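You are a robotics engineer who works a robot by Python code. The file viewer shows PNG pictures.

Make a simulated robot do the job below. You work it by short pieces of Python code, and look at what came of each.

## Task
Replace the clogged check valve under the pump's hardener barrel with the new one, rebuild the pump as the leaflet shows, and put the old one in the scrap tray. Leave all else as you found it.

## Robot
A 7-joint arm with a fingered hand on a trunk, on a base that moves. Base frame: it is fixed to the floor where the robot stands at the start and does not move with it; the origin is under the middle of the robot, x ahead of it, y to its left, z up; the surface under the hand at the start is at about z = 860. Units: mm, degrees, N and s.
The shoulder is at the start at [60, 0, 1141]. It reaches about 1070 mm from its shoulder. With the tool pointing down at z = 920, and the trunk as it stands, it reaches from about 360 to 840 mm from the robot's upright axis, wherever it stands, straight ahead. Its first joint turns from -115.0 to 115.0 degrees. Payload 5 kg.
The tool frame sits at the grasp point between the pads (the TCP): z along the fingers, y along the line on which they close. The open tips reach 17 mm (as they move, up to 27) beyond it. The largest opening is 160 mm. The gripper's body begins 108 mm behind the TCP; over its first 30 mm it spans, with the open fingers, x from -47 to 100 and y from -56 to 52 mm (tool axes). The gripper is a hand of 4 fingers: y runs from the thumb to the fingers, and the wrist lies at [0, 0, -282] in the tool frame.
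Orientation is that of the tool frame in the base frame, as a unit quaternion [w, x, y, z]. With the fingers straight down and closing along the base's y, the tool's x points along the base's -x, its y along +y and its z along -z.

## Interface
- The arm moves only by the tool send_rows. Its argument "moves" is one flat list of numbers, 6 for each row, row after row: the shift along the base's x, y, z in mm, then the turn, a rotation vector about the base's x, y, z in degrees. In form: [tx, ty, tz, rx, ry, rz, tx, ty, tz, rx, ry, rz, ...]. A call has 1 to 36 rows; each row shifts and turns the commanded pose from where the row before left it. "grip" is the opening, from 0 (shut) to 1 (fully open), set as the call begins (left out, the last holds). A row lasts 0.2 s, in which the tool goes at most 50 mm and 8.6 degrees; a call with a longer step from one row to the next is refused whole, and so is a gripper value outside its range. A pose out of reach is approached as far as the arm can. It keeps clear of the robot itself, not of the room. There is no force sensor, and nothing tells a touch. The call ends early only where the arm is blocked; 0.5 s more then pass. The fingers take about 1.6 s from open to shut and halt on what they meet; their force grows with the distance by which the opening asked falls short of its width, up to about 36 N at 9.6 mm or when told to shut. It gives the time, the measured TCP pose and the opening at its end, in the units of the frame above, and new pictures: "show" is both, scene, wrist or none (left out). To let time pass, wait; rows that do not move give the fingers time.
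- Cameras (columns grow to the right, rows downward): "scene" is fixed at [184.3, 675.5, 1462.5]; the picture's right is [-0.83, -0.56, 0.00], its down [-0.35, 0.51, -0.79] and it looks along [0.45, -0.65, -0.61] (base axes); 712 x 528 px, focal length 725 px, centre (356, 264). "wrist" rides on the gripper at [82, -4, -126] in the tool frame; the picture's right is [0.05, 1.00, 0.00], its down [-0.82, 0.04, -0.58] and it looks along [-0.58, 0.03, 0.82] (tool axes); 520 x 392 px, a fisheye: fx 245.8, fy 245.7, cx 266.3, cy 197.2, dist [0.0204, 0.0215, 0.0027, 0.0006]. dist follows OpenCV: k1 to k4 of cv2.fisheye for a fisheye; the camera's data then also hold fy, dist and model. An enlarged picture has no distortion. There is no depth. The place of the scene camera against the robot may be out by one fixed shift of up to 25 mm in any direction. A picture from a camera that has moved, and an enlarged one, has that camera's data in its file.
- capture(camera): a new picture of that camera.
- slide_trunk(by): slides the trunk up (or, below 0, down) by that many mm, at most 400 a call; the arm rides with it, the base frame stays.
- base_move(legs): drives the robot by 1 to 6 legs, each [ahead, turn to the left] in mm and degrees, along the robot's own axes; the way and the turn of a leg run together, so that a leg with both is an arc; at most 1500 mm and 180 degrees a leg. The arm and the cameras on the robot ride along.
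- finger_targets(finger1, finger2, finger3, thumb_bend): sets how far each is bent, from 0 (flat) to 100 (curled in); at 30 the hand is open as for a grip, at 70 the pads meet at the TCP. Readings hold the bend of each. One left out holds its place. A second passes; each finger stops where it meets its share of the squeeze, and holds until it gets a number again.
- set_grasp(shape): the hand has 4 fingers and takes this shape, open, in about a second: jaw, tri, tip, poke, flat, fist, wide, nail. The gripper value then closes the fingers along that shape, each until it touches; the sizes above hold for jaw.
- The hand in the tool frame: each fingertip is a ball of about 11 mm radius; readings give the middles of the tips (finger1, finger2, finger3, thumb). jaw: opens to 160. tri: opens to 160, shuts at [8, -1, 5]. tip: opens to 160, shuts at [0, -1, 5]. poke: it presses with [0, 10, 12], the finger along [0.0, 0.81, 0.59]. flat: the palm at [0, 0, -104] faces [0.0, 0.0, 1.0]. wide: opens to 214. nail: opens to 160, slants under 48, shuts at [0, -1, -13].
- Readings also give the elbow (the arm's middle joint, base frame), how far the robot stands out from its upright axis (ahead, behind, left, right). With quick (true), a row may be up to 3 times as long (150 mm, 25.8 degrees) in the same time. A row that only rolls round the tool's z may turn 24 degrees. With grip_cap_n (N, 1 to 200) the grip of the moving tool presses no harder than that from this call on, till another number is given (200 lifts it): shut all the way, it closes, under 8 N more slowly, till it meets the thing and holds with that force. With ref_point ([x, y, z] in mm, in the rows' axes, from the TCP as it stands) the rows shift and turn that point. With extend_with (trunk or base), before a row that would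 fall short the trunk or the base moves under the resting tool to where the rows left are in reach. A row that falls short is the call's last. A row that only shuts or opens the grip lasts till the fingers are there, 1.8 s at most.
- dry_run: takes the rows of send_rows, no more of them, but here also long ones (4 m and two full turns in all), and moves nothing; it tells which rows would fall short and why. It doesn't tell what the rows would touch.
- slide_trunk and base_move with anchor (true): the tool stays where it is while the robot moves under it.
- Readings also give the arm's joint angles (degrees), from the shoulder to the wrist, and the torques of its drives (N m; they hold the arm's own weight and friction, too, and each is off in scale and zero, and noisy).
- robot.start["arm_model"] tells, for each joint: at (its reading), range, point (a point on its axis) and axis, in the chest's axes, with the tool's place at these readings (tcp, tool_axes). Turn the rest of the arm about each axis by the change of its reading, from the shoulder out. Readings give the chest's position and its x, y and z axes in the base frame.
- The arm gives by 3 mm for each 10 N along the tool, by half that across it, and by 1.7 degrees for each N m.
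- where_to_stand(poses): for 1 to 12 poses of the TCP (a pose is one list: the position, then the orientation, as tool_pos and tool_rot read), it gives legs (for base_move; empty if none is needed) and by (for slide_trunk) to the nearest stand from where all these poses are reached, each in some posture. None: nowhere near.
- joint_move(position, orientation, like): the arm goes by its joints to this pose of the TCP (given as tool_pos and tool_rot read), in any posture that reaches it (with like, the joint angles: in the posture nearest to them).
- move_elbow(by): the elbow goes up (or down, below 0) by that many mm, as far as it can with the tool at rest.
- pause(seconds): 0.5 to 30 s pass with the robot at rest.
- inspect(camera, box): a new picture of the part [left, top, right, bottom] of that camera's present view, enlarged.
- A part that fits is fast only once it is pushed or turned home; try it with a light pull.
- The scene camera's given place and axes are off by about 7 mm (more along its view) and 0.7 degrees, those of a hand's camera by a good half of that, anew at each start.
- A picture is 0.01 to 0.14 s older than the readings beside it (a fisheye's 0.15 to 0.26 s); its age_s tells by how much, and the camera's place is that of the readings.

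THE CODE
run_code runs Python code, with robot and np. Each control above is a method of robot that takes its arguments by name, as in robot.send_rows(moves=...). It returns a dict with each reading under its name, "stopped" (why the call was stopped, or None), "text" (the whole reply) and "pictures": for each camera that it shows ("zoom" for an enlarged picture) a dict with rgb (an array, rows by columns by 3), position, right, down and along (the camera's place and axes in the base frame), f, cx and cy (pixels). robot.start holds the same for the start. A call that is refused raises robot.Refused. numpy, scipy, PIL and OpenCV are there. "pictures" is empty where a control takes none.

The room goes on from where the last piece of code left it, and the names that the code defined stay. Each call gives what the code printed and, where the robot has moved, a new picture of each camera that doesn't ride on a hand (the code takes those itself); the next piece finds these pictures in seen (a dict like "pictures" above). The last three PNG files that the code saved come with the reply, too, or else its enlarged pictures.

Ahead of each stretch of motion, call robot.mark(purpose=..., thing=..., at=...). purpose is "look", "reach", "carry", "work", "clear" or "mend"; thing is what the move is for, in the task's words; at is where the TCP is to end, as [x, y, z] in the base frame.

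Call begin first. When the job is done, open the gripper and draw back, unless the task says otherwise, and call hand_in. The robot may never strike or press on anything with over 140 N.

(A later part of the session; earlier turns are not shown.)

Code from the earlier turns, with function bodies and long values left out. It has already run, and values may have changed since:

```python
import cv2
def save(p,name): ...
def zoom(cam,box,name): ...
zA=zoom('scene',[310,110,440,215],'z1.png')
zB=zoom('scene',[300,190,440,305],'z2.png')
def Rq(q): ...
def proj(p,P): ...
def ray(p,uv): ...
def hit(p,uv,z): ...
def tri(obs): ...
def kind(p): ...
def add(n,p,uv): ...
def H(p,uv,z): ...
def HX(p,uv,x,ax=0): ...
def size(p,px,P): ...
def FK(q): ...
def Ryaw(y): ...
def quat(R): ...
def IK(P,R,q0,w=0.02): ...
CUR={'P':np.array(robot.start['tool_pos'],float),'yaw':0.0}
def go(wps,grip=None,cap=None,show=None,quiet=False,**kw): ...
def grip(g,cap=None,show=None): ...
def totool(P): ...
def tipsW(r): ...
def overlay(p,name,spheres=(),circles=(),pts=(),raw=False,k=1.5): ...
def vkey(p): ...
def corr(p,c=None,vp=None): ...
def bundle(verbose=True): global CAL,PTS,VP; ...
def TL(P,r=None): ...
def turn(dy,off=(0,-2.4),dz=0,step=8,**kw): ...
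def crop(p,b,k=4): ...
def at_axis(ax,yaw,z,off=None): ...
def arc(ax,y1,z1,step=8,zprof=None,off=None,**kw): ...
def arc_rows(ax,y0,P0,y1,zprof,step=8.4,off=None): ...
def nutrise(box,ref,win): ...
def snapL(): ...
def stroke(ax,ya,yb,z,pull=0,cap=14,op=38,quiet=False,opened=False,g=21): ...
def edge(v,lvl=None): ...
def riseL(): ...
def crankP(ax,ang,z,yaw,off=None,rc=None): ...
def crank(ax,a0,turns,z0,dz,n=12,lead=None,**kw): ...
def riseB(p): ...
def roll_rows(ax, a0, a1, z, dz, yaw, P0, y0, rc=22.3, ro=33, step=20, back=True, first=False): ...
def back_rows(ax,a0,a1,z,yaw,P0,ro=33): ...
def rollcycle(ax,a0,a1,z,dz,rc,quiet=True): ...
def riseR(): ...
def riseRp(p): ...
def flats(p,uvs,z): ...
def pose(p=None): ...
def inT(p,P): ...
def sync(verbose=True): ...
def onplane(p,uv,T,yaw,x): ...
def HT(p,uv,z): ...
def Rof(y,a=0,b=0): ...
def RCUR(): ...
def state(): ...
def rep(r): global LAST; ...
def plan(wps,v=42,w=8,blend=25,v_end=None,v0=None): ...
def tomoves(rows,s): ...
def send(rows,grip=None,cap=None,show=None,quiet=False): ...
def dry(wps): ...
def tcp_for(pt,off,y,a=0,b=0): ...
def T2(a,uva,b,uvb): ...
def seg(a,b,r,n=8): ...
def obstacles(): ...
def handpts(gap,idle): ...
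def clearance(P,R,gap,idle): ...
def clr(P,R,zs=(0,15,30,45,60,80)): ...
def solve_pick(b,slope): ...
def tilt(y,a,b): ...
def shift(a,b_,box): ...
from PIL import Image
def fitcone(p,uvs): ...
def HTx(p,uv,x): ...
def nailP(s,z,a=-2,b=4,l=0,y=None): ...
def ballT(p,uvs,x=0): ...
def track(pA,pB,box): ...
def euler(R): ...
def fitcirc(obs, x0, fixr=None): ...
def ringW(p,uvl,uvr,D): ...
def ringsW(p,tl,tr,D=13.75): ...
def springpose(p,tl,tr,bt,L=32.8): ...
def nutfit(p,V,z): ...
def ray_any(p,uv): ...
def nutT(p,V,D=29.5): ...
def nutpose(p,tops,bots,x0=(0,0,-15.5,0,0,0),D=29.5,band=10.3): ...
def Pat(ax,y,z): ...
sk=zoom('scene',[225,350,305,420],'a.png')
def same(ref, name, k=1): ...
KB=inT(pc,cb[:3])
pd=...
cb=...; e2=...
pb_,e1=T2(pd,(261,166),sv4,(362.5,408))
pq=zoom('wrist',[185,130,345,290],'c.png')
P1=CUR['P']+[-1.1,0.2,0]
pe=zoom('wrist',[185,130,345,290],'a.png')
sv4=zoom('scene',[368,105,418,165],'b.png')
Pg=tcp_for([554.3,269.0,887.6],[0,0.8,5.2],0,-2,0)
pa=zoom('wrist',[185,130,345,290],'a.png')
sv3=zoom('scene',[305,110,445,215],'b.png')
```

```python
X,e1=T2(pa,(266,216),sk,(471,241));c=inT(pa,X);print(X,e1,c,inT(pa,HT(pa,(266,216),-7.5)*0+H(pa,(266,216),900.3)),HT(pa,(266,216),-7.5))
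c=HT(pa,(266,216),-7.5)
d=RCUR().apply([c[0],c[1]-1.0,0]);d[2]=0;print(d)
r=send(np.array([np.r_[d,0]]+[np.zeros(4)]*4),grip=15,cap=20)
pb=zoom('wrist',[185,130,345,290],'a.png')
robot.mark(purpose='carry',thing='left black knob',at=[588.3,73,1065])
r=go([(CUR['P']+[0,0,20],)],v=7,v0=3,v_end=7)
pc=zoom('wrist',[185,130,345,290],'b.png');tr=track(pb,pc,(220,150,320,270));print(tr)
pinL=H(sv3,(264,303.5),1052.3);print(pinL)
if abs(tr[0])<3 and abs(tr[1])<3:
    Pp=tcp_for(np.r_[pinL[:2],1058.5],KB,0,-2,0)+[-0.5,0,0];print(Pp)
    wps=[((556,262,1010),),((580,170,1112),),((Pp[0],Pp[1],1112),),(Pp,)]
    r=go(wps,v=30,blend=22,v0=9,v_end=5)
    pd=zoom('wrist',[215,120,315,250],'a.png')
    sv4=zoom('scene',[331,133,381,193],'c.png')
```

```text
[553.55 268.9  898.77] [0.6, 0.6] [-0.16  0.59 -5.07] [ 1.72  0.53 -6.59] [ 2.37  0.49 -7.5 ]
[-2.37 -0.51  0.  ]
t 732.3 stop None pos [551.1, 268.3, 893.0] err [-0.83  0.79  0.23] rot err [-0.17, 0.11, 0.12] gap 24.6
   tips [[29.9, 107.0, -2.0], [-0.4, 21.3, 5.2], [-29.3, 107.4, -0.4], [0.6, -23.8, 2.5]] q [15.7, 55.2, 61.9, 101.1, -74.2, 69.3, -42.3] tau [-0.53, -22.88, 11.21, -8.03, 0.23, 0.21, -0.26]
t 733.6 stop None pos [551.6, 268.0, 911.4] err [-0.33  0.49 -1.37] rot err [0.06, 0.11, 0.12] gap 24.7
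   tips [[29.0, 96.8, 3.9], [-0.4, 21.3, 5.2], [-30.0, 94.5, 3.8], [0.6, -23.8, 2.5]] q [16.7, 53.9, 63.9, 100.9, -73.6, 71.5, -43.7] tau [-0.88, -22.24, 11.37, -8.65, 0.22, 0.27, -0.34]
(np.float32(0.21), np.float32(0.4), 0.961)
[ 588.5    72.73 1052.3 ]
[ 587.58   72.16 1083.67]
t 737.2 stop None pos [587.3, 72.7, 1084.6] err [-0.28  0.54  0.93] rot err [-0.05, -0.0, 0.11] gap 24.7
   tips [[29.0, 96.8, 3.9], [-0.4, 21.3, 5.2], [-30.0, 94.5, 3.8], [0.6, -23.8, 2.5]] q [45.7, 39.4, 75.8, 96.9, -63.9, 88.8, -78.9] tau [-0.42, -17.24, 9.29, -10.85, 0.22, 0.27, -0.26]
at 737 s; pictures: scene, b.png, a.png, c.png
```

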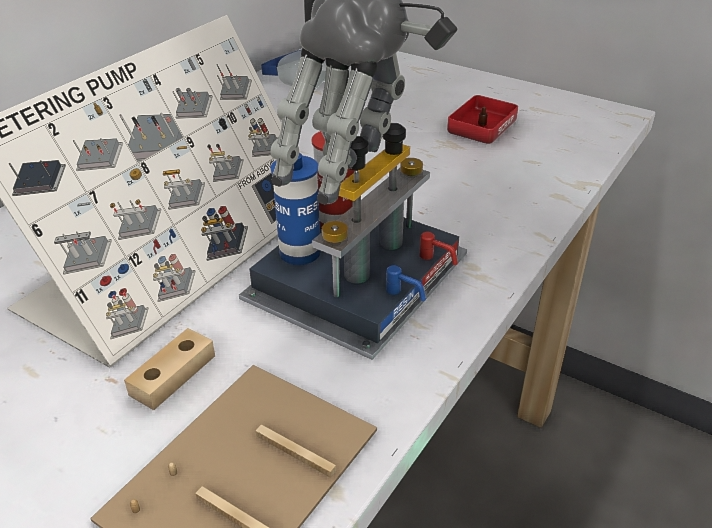

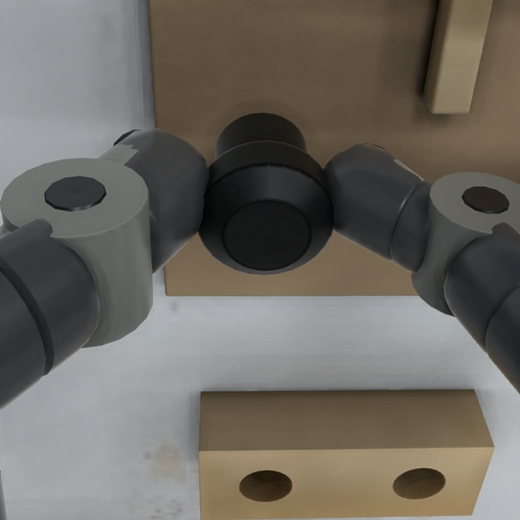

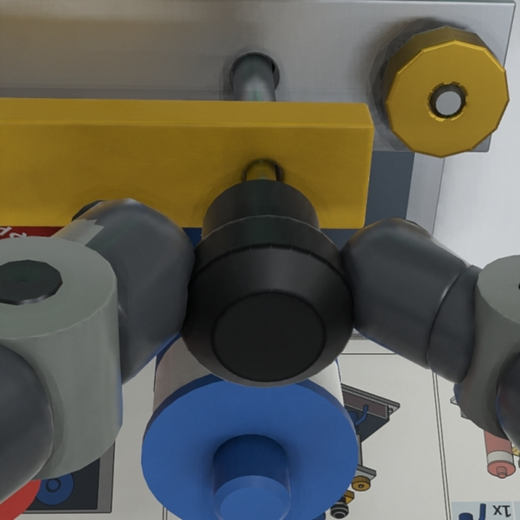

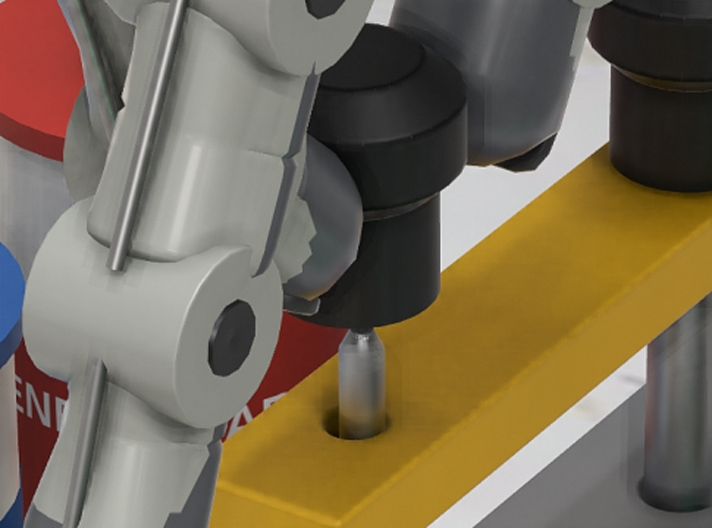

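```python
cb,e2=fitcirc([(pd,[(202,223),(211,201),(233,186),(260,180),(289,186),(310,203),(319,225)]),(sv4,[(312,323),(350,329),(395,324),(425,311),(440,290)])],[590,72,1058,11]);print(cb,e2)
pb_,e1=T2(pd,(263,177),sv4,(362,424));print('pin base',pb_,e1,H(sv4,(361,332),pb_[2]+14))
dx=np.clip(pb_[:2]-cb[:2],-1.5,1.5)*0.8;print(dx)
pq=zoom('wrist',[185,130,345,290],'c.png')
P1=CUR['P']+[dx[0],dx[1],0]
r=go([(P1+[0,0,-2],),(P1+[0,0,-21.0],)],v=3,v0=2,v_end=1.3,blend=1)
pe=zoom('wrist',[185,130,345,290],'a.png');print(track(pq,pe,(225,170,315,265)))
sv4=zoom('scene',[331,133,381,193],'b.png')
```

```text
[ 589.73   73.3  1058.47   10.82] 0.6022123608650674
pin base [ 588.06   74.43 1039.4 ] [0.6, 0.6] [ 587.09   75.04 1053.4 ]
[-1.2  0.9]
t 739.2 stop None pos [586.9, 74.1, 1064.6] err [0.52 1.04 1.93] rot err [-0.05, -0.12, 0.11] gap 25.3
   tips [[29.0, 96.8, 3.9], [-0.4, 21.3, 5.2], [-30.0, 94.5, 3.8], [0.6, -23.8, 2.5]] q [45.2, 40.5, 74.7, 98.6, -64.2, 85.9, -76.8] tau [0.52, -16.09, 7.68, -9.44, 0.25, 0.09, -0.26]
(np.float32(0.05), np.float32(0.78), 0.904)
at 739 s; pictures: scene, c.png, a.png, b.png
```

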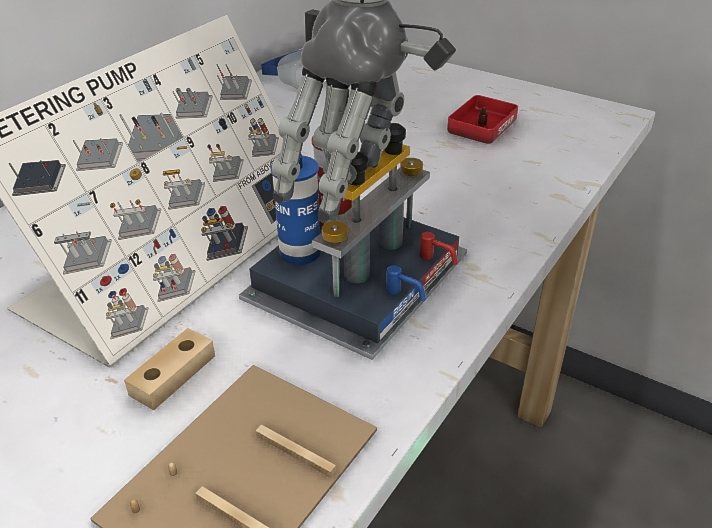

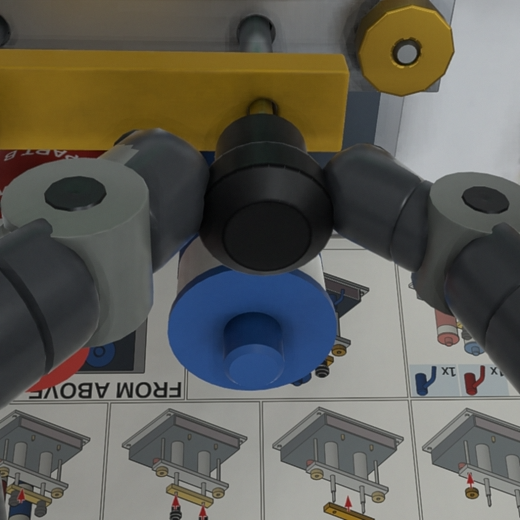

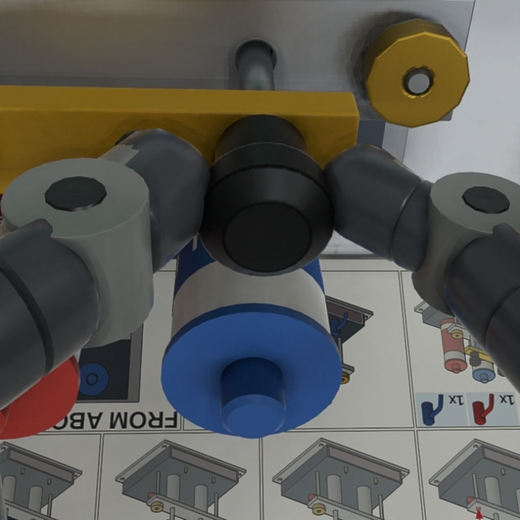

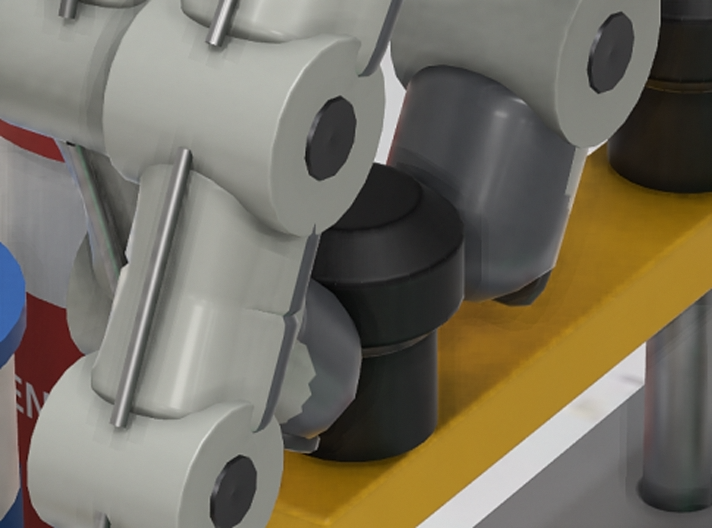

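```python
robot.mark(purpose='clear',thing='pump',at=[440,-120,1130])
r=grip(44)
r=go([(CUR['P']+[0,0,32],)],v=14,v0=5,v_end=12,quiet=True)
r=go([((575,70,1135),0,0,0),((440,-120,1130),)],grip=160,cap=200,v=32,blend=25,v0=14,v_end=8)
def cmp(ref,name):
    c0,c1=same(ref,'');box=[int(round(v+0.5)) for v in (*c0,*c1)]
    p=robot.inspect(camera='scene',box=box)['pictures']['zoom']
    Image.fromarray(np.hstack([ref['rgb'],p['rgb']]).astype(np.uint8)).save(name);return p
pA=cmp(zA,'a.png');pB=cmp(zB,'b.png')
pT=zoom('scene',[440,85,530,150],'c.png')
```

```text
t 740.7 stop None pos [585.9, 73.1, 1062.3] err [-0.48  0.04 -0.37] rot err [-0.05, -0.0, 0.11] gap 44.6
   tips [[30.8, 125.0, -13.3], [-0.3, 33.4, 5.5], [-29.9, 123.6, -14.1], [-0.2, -34.3, 4.1]] q [45.2, 40.6, 74.6, 98.8, -64.2, 85.8, -76.6] tau [0.52, -18.19, 9.5, -10.59, 0.31, 0.28, -0.22]
t 744.6 stop None pos [439.2, -118.0, 1129.5] err [-0.8  2.  -0.5] rot err [-0.11, -0.11, 0.23] gap 160.1
   tips [[30.8, 125.0, -13.3], [0.1, 90.9, 6.5], [-30.4, 124.3, -14.8], [0.0, -92.8, 5.2]] q [100.6, 34.4, 106.2, 116.1, -61.3, 92.0, -100.3] tau [-0.95, -7.03, 7.78, -12.34, 0.43, 0.46, -0.27]
at 745 s; pictures: scene, a.png, b.png, c.png
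```

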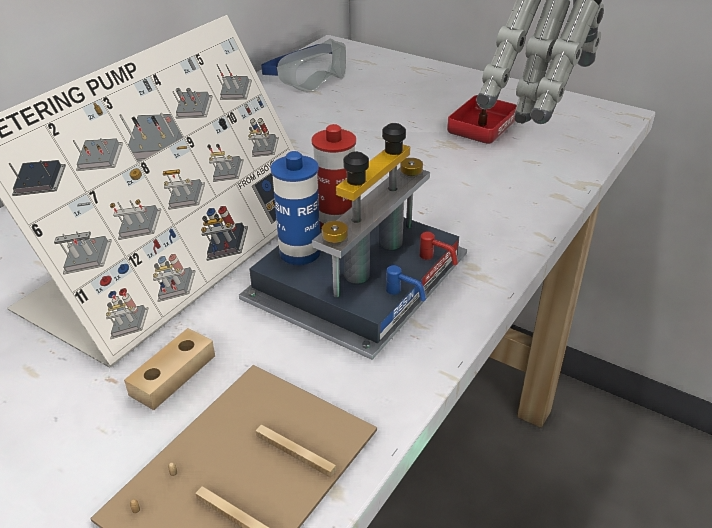

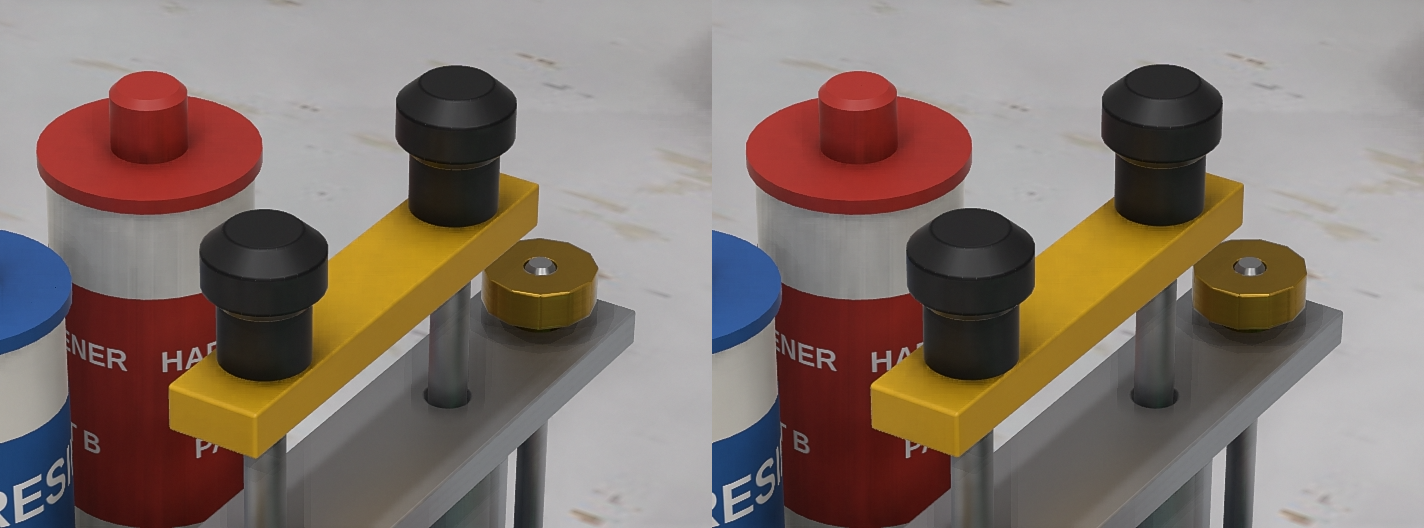

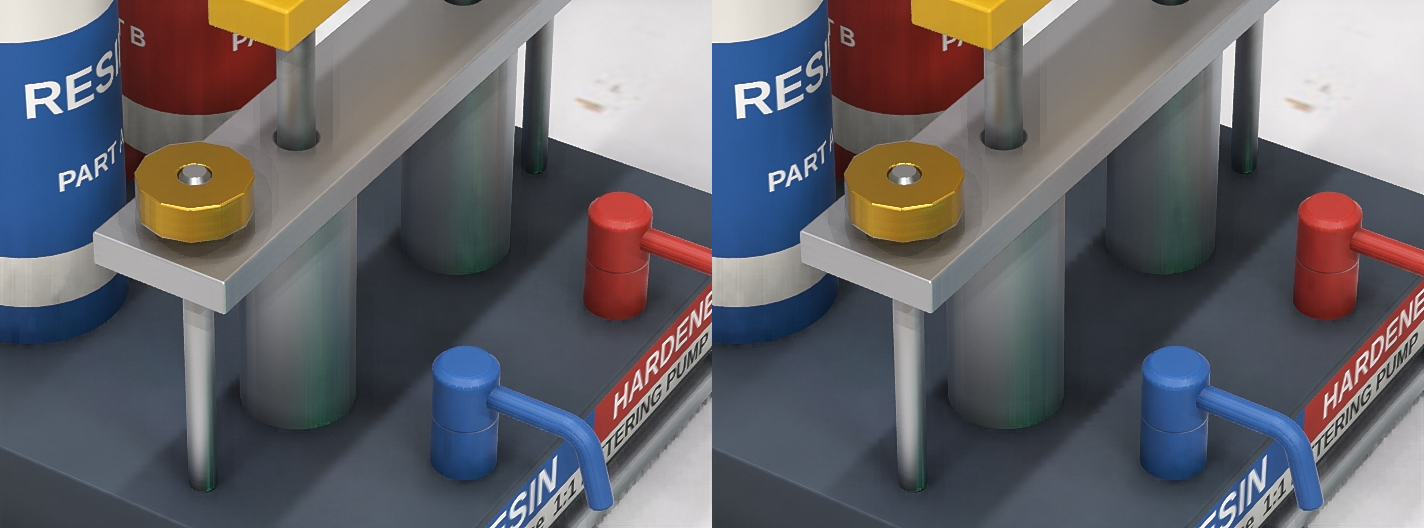

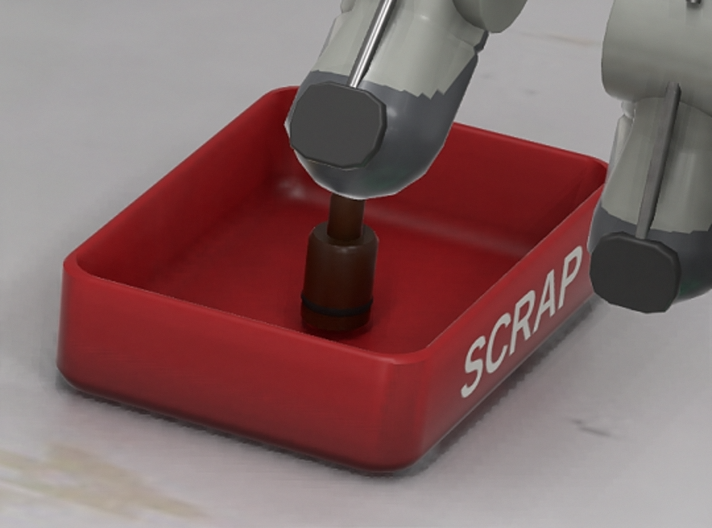

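```python
a=robot.start['pictures']['scene']['rgb'].astype(float);b=robot.capture(camera='scene')['pictures']['scene']['rgb'].astype(float)
d=np.clip(np.abs(cv2.GaussianBlur(a,(0,0),0.8)-cv2.GaussianBlur(b,(0,0),0.8)).max(2)*3,0,255)
Image.fromarray(np.hstack([b,np.repeat(d[...,None],3,2)]).astype(np.uint8)).save('a.png')
```

```text
at 745 s; pictures: a.png
```

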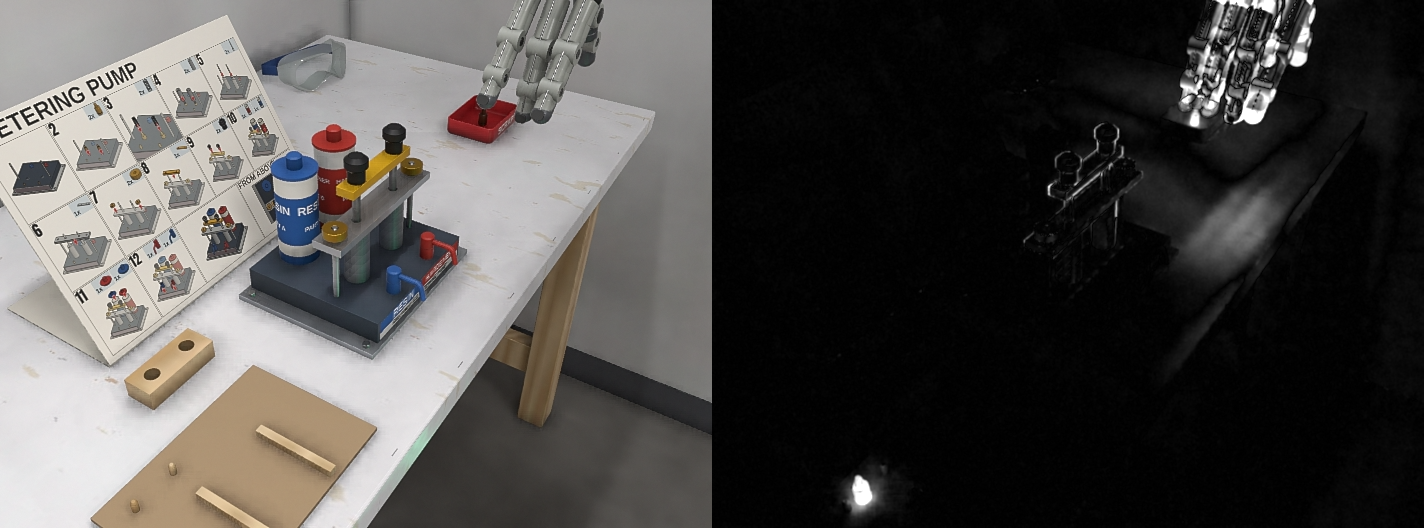

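Request:
hand_in()

```text
Handed in.
```

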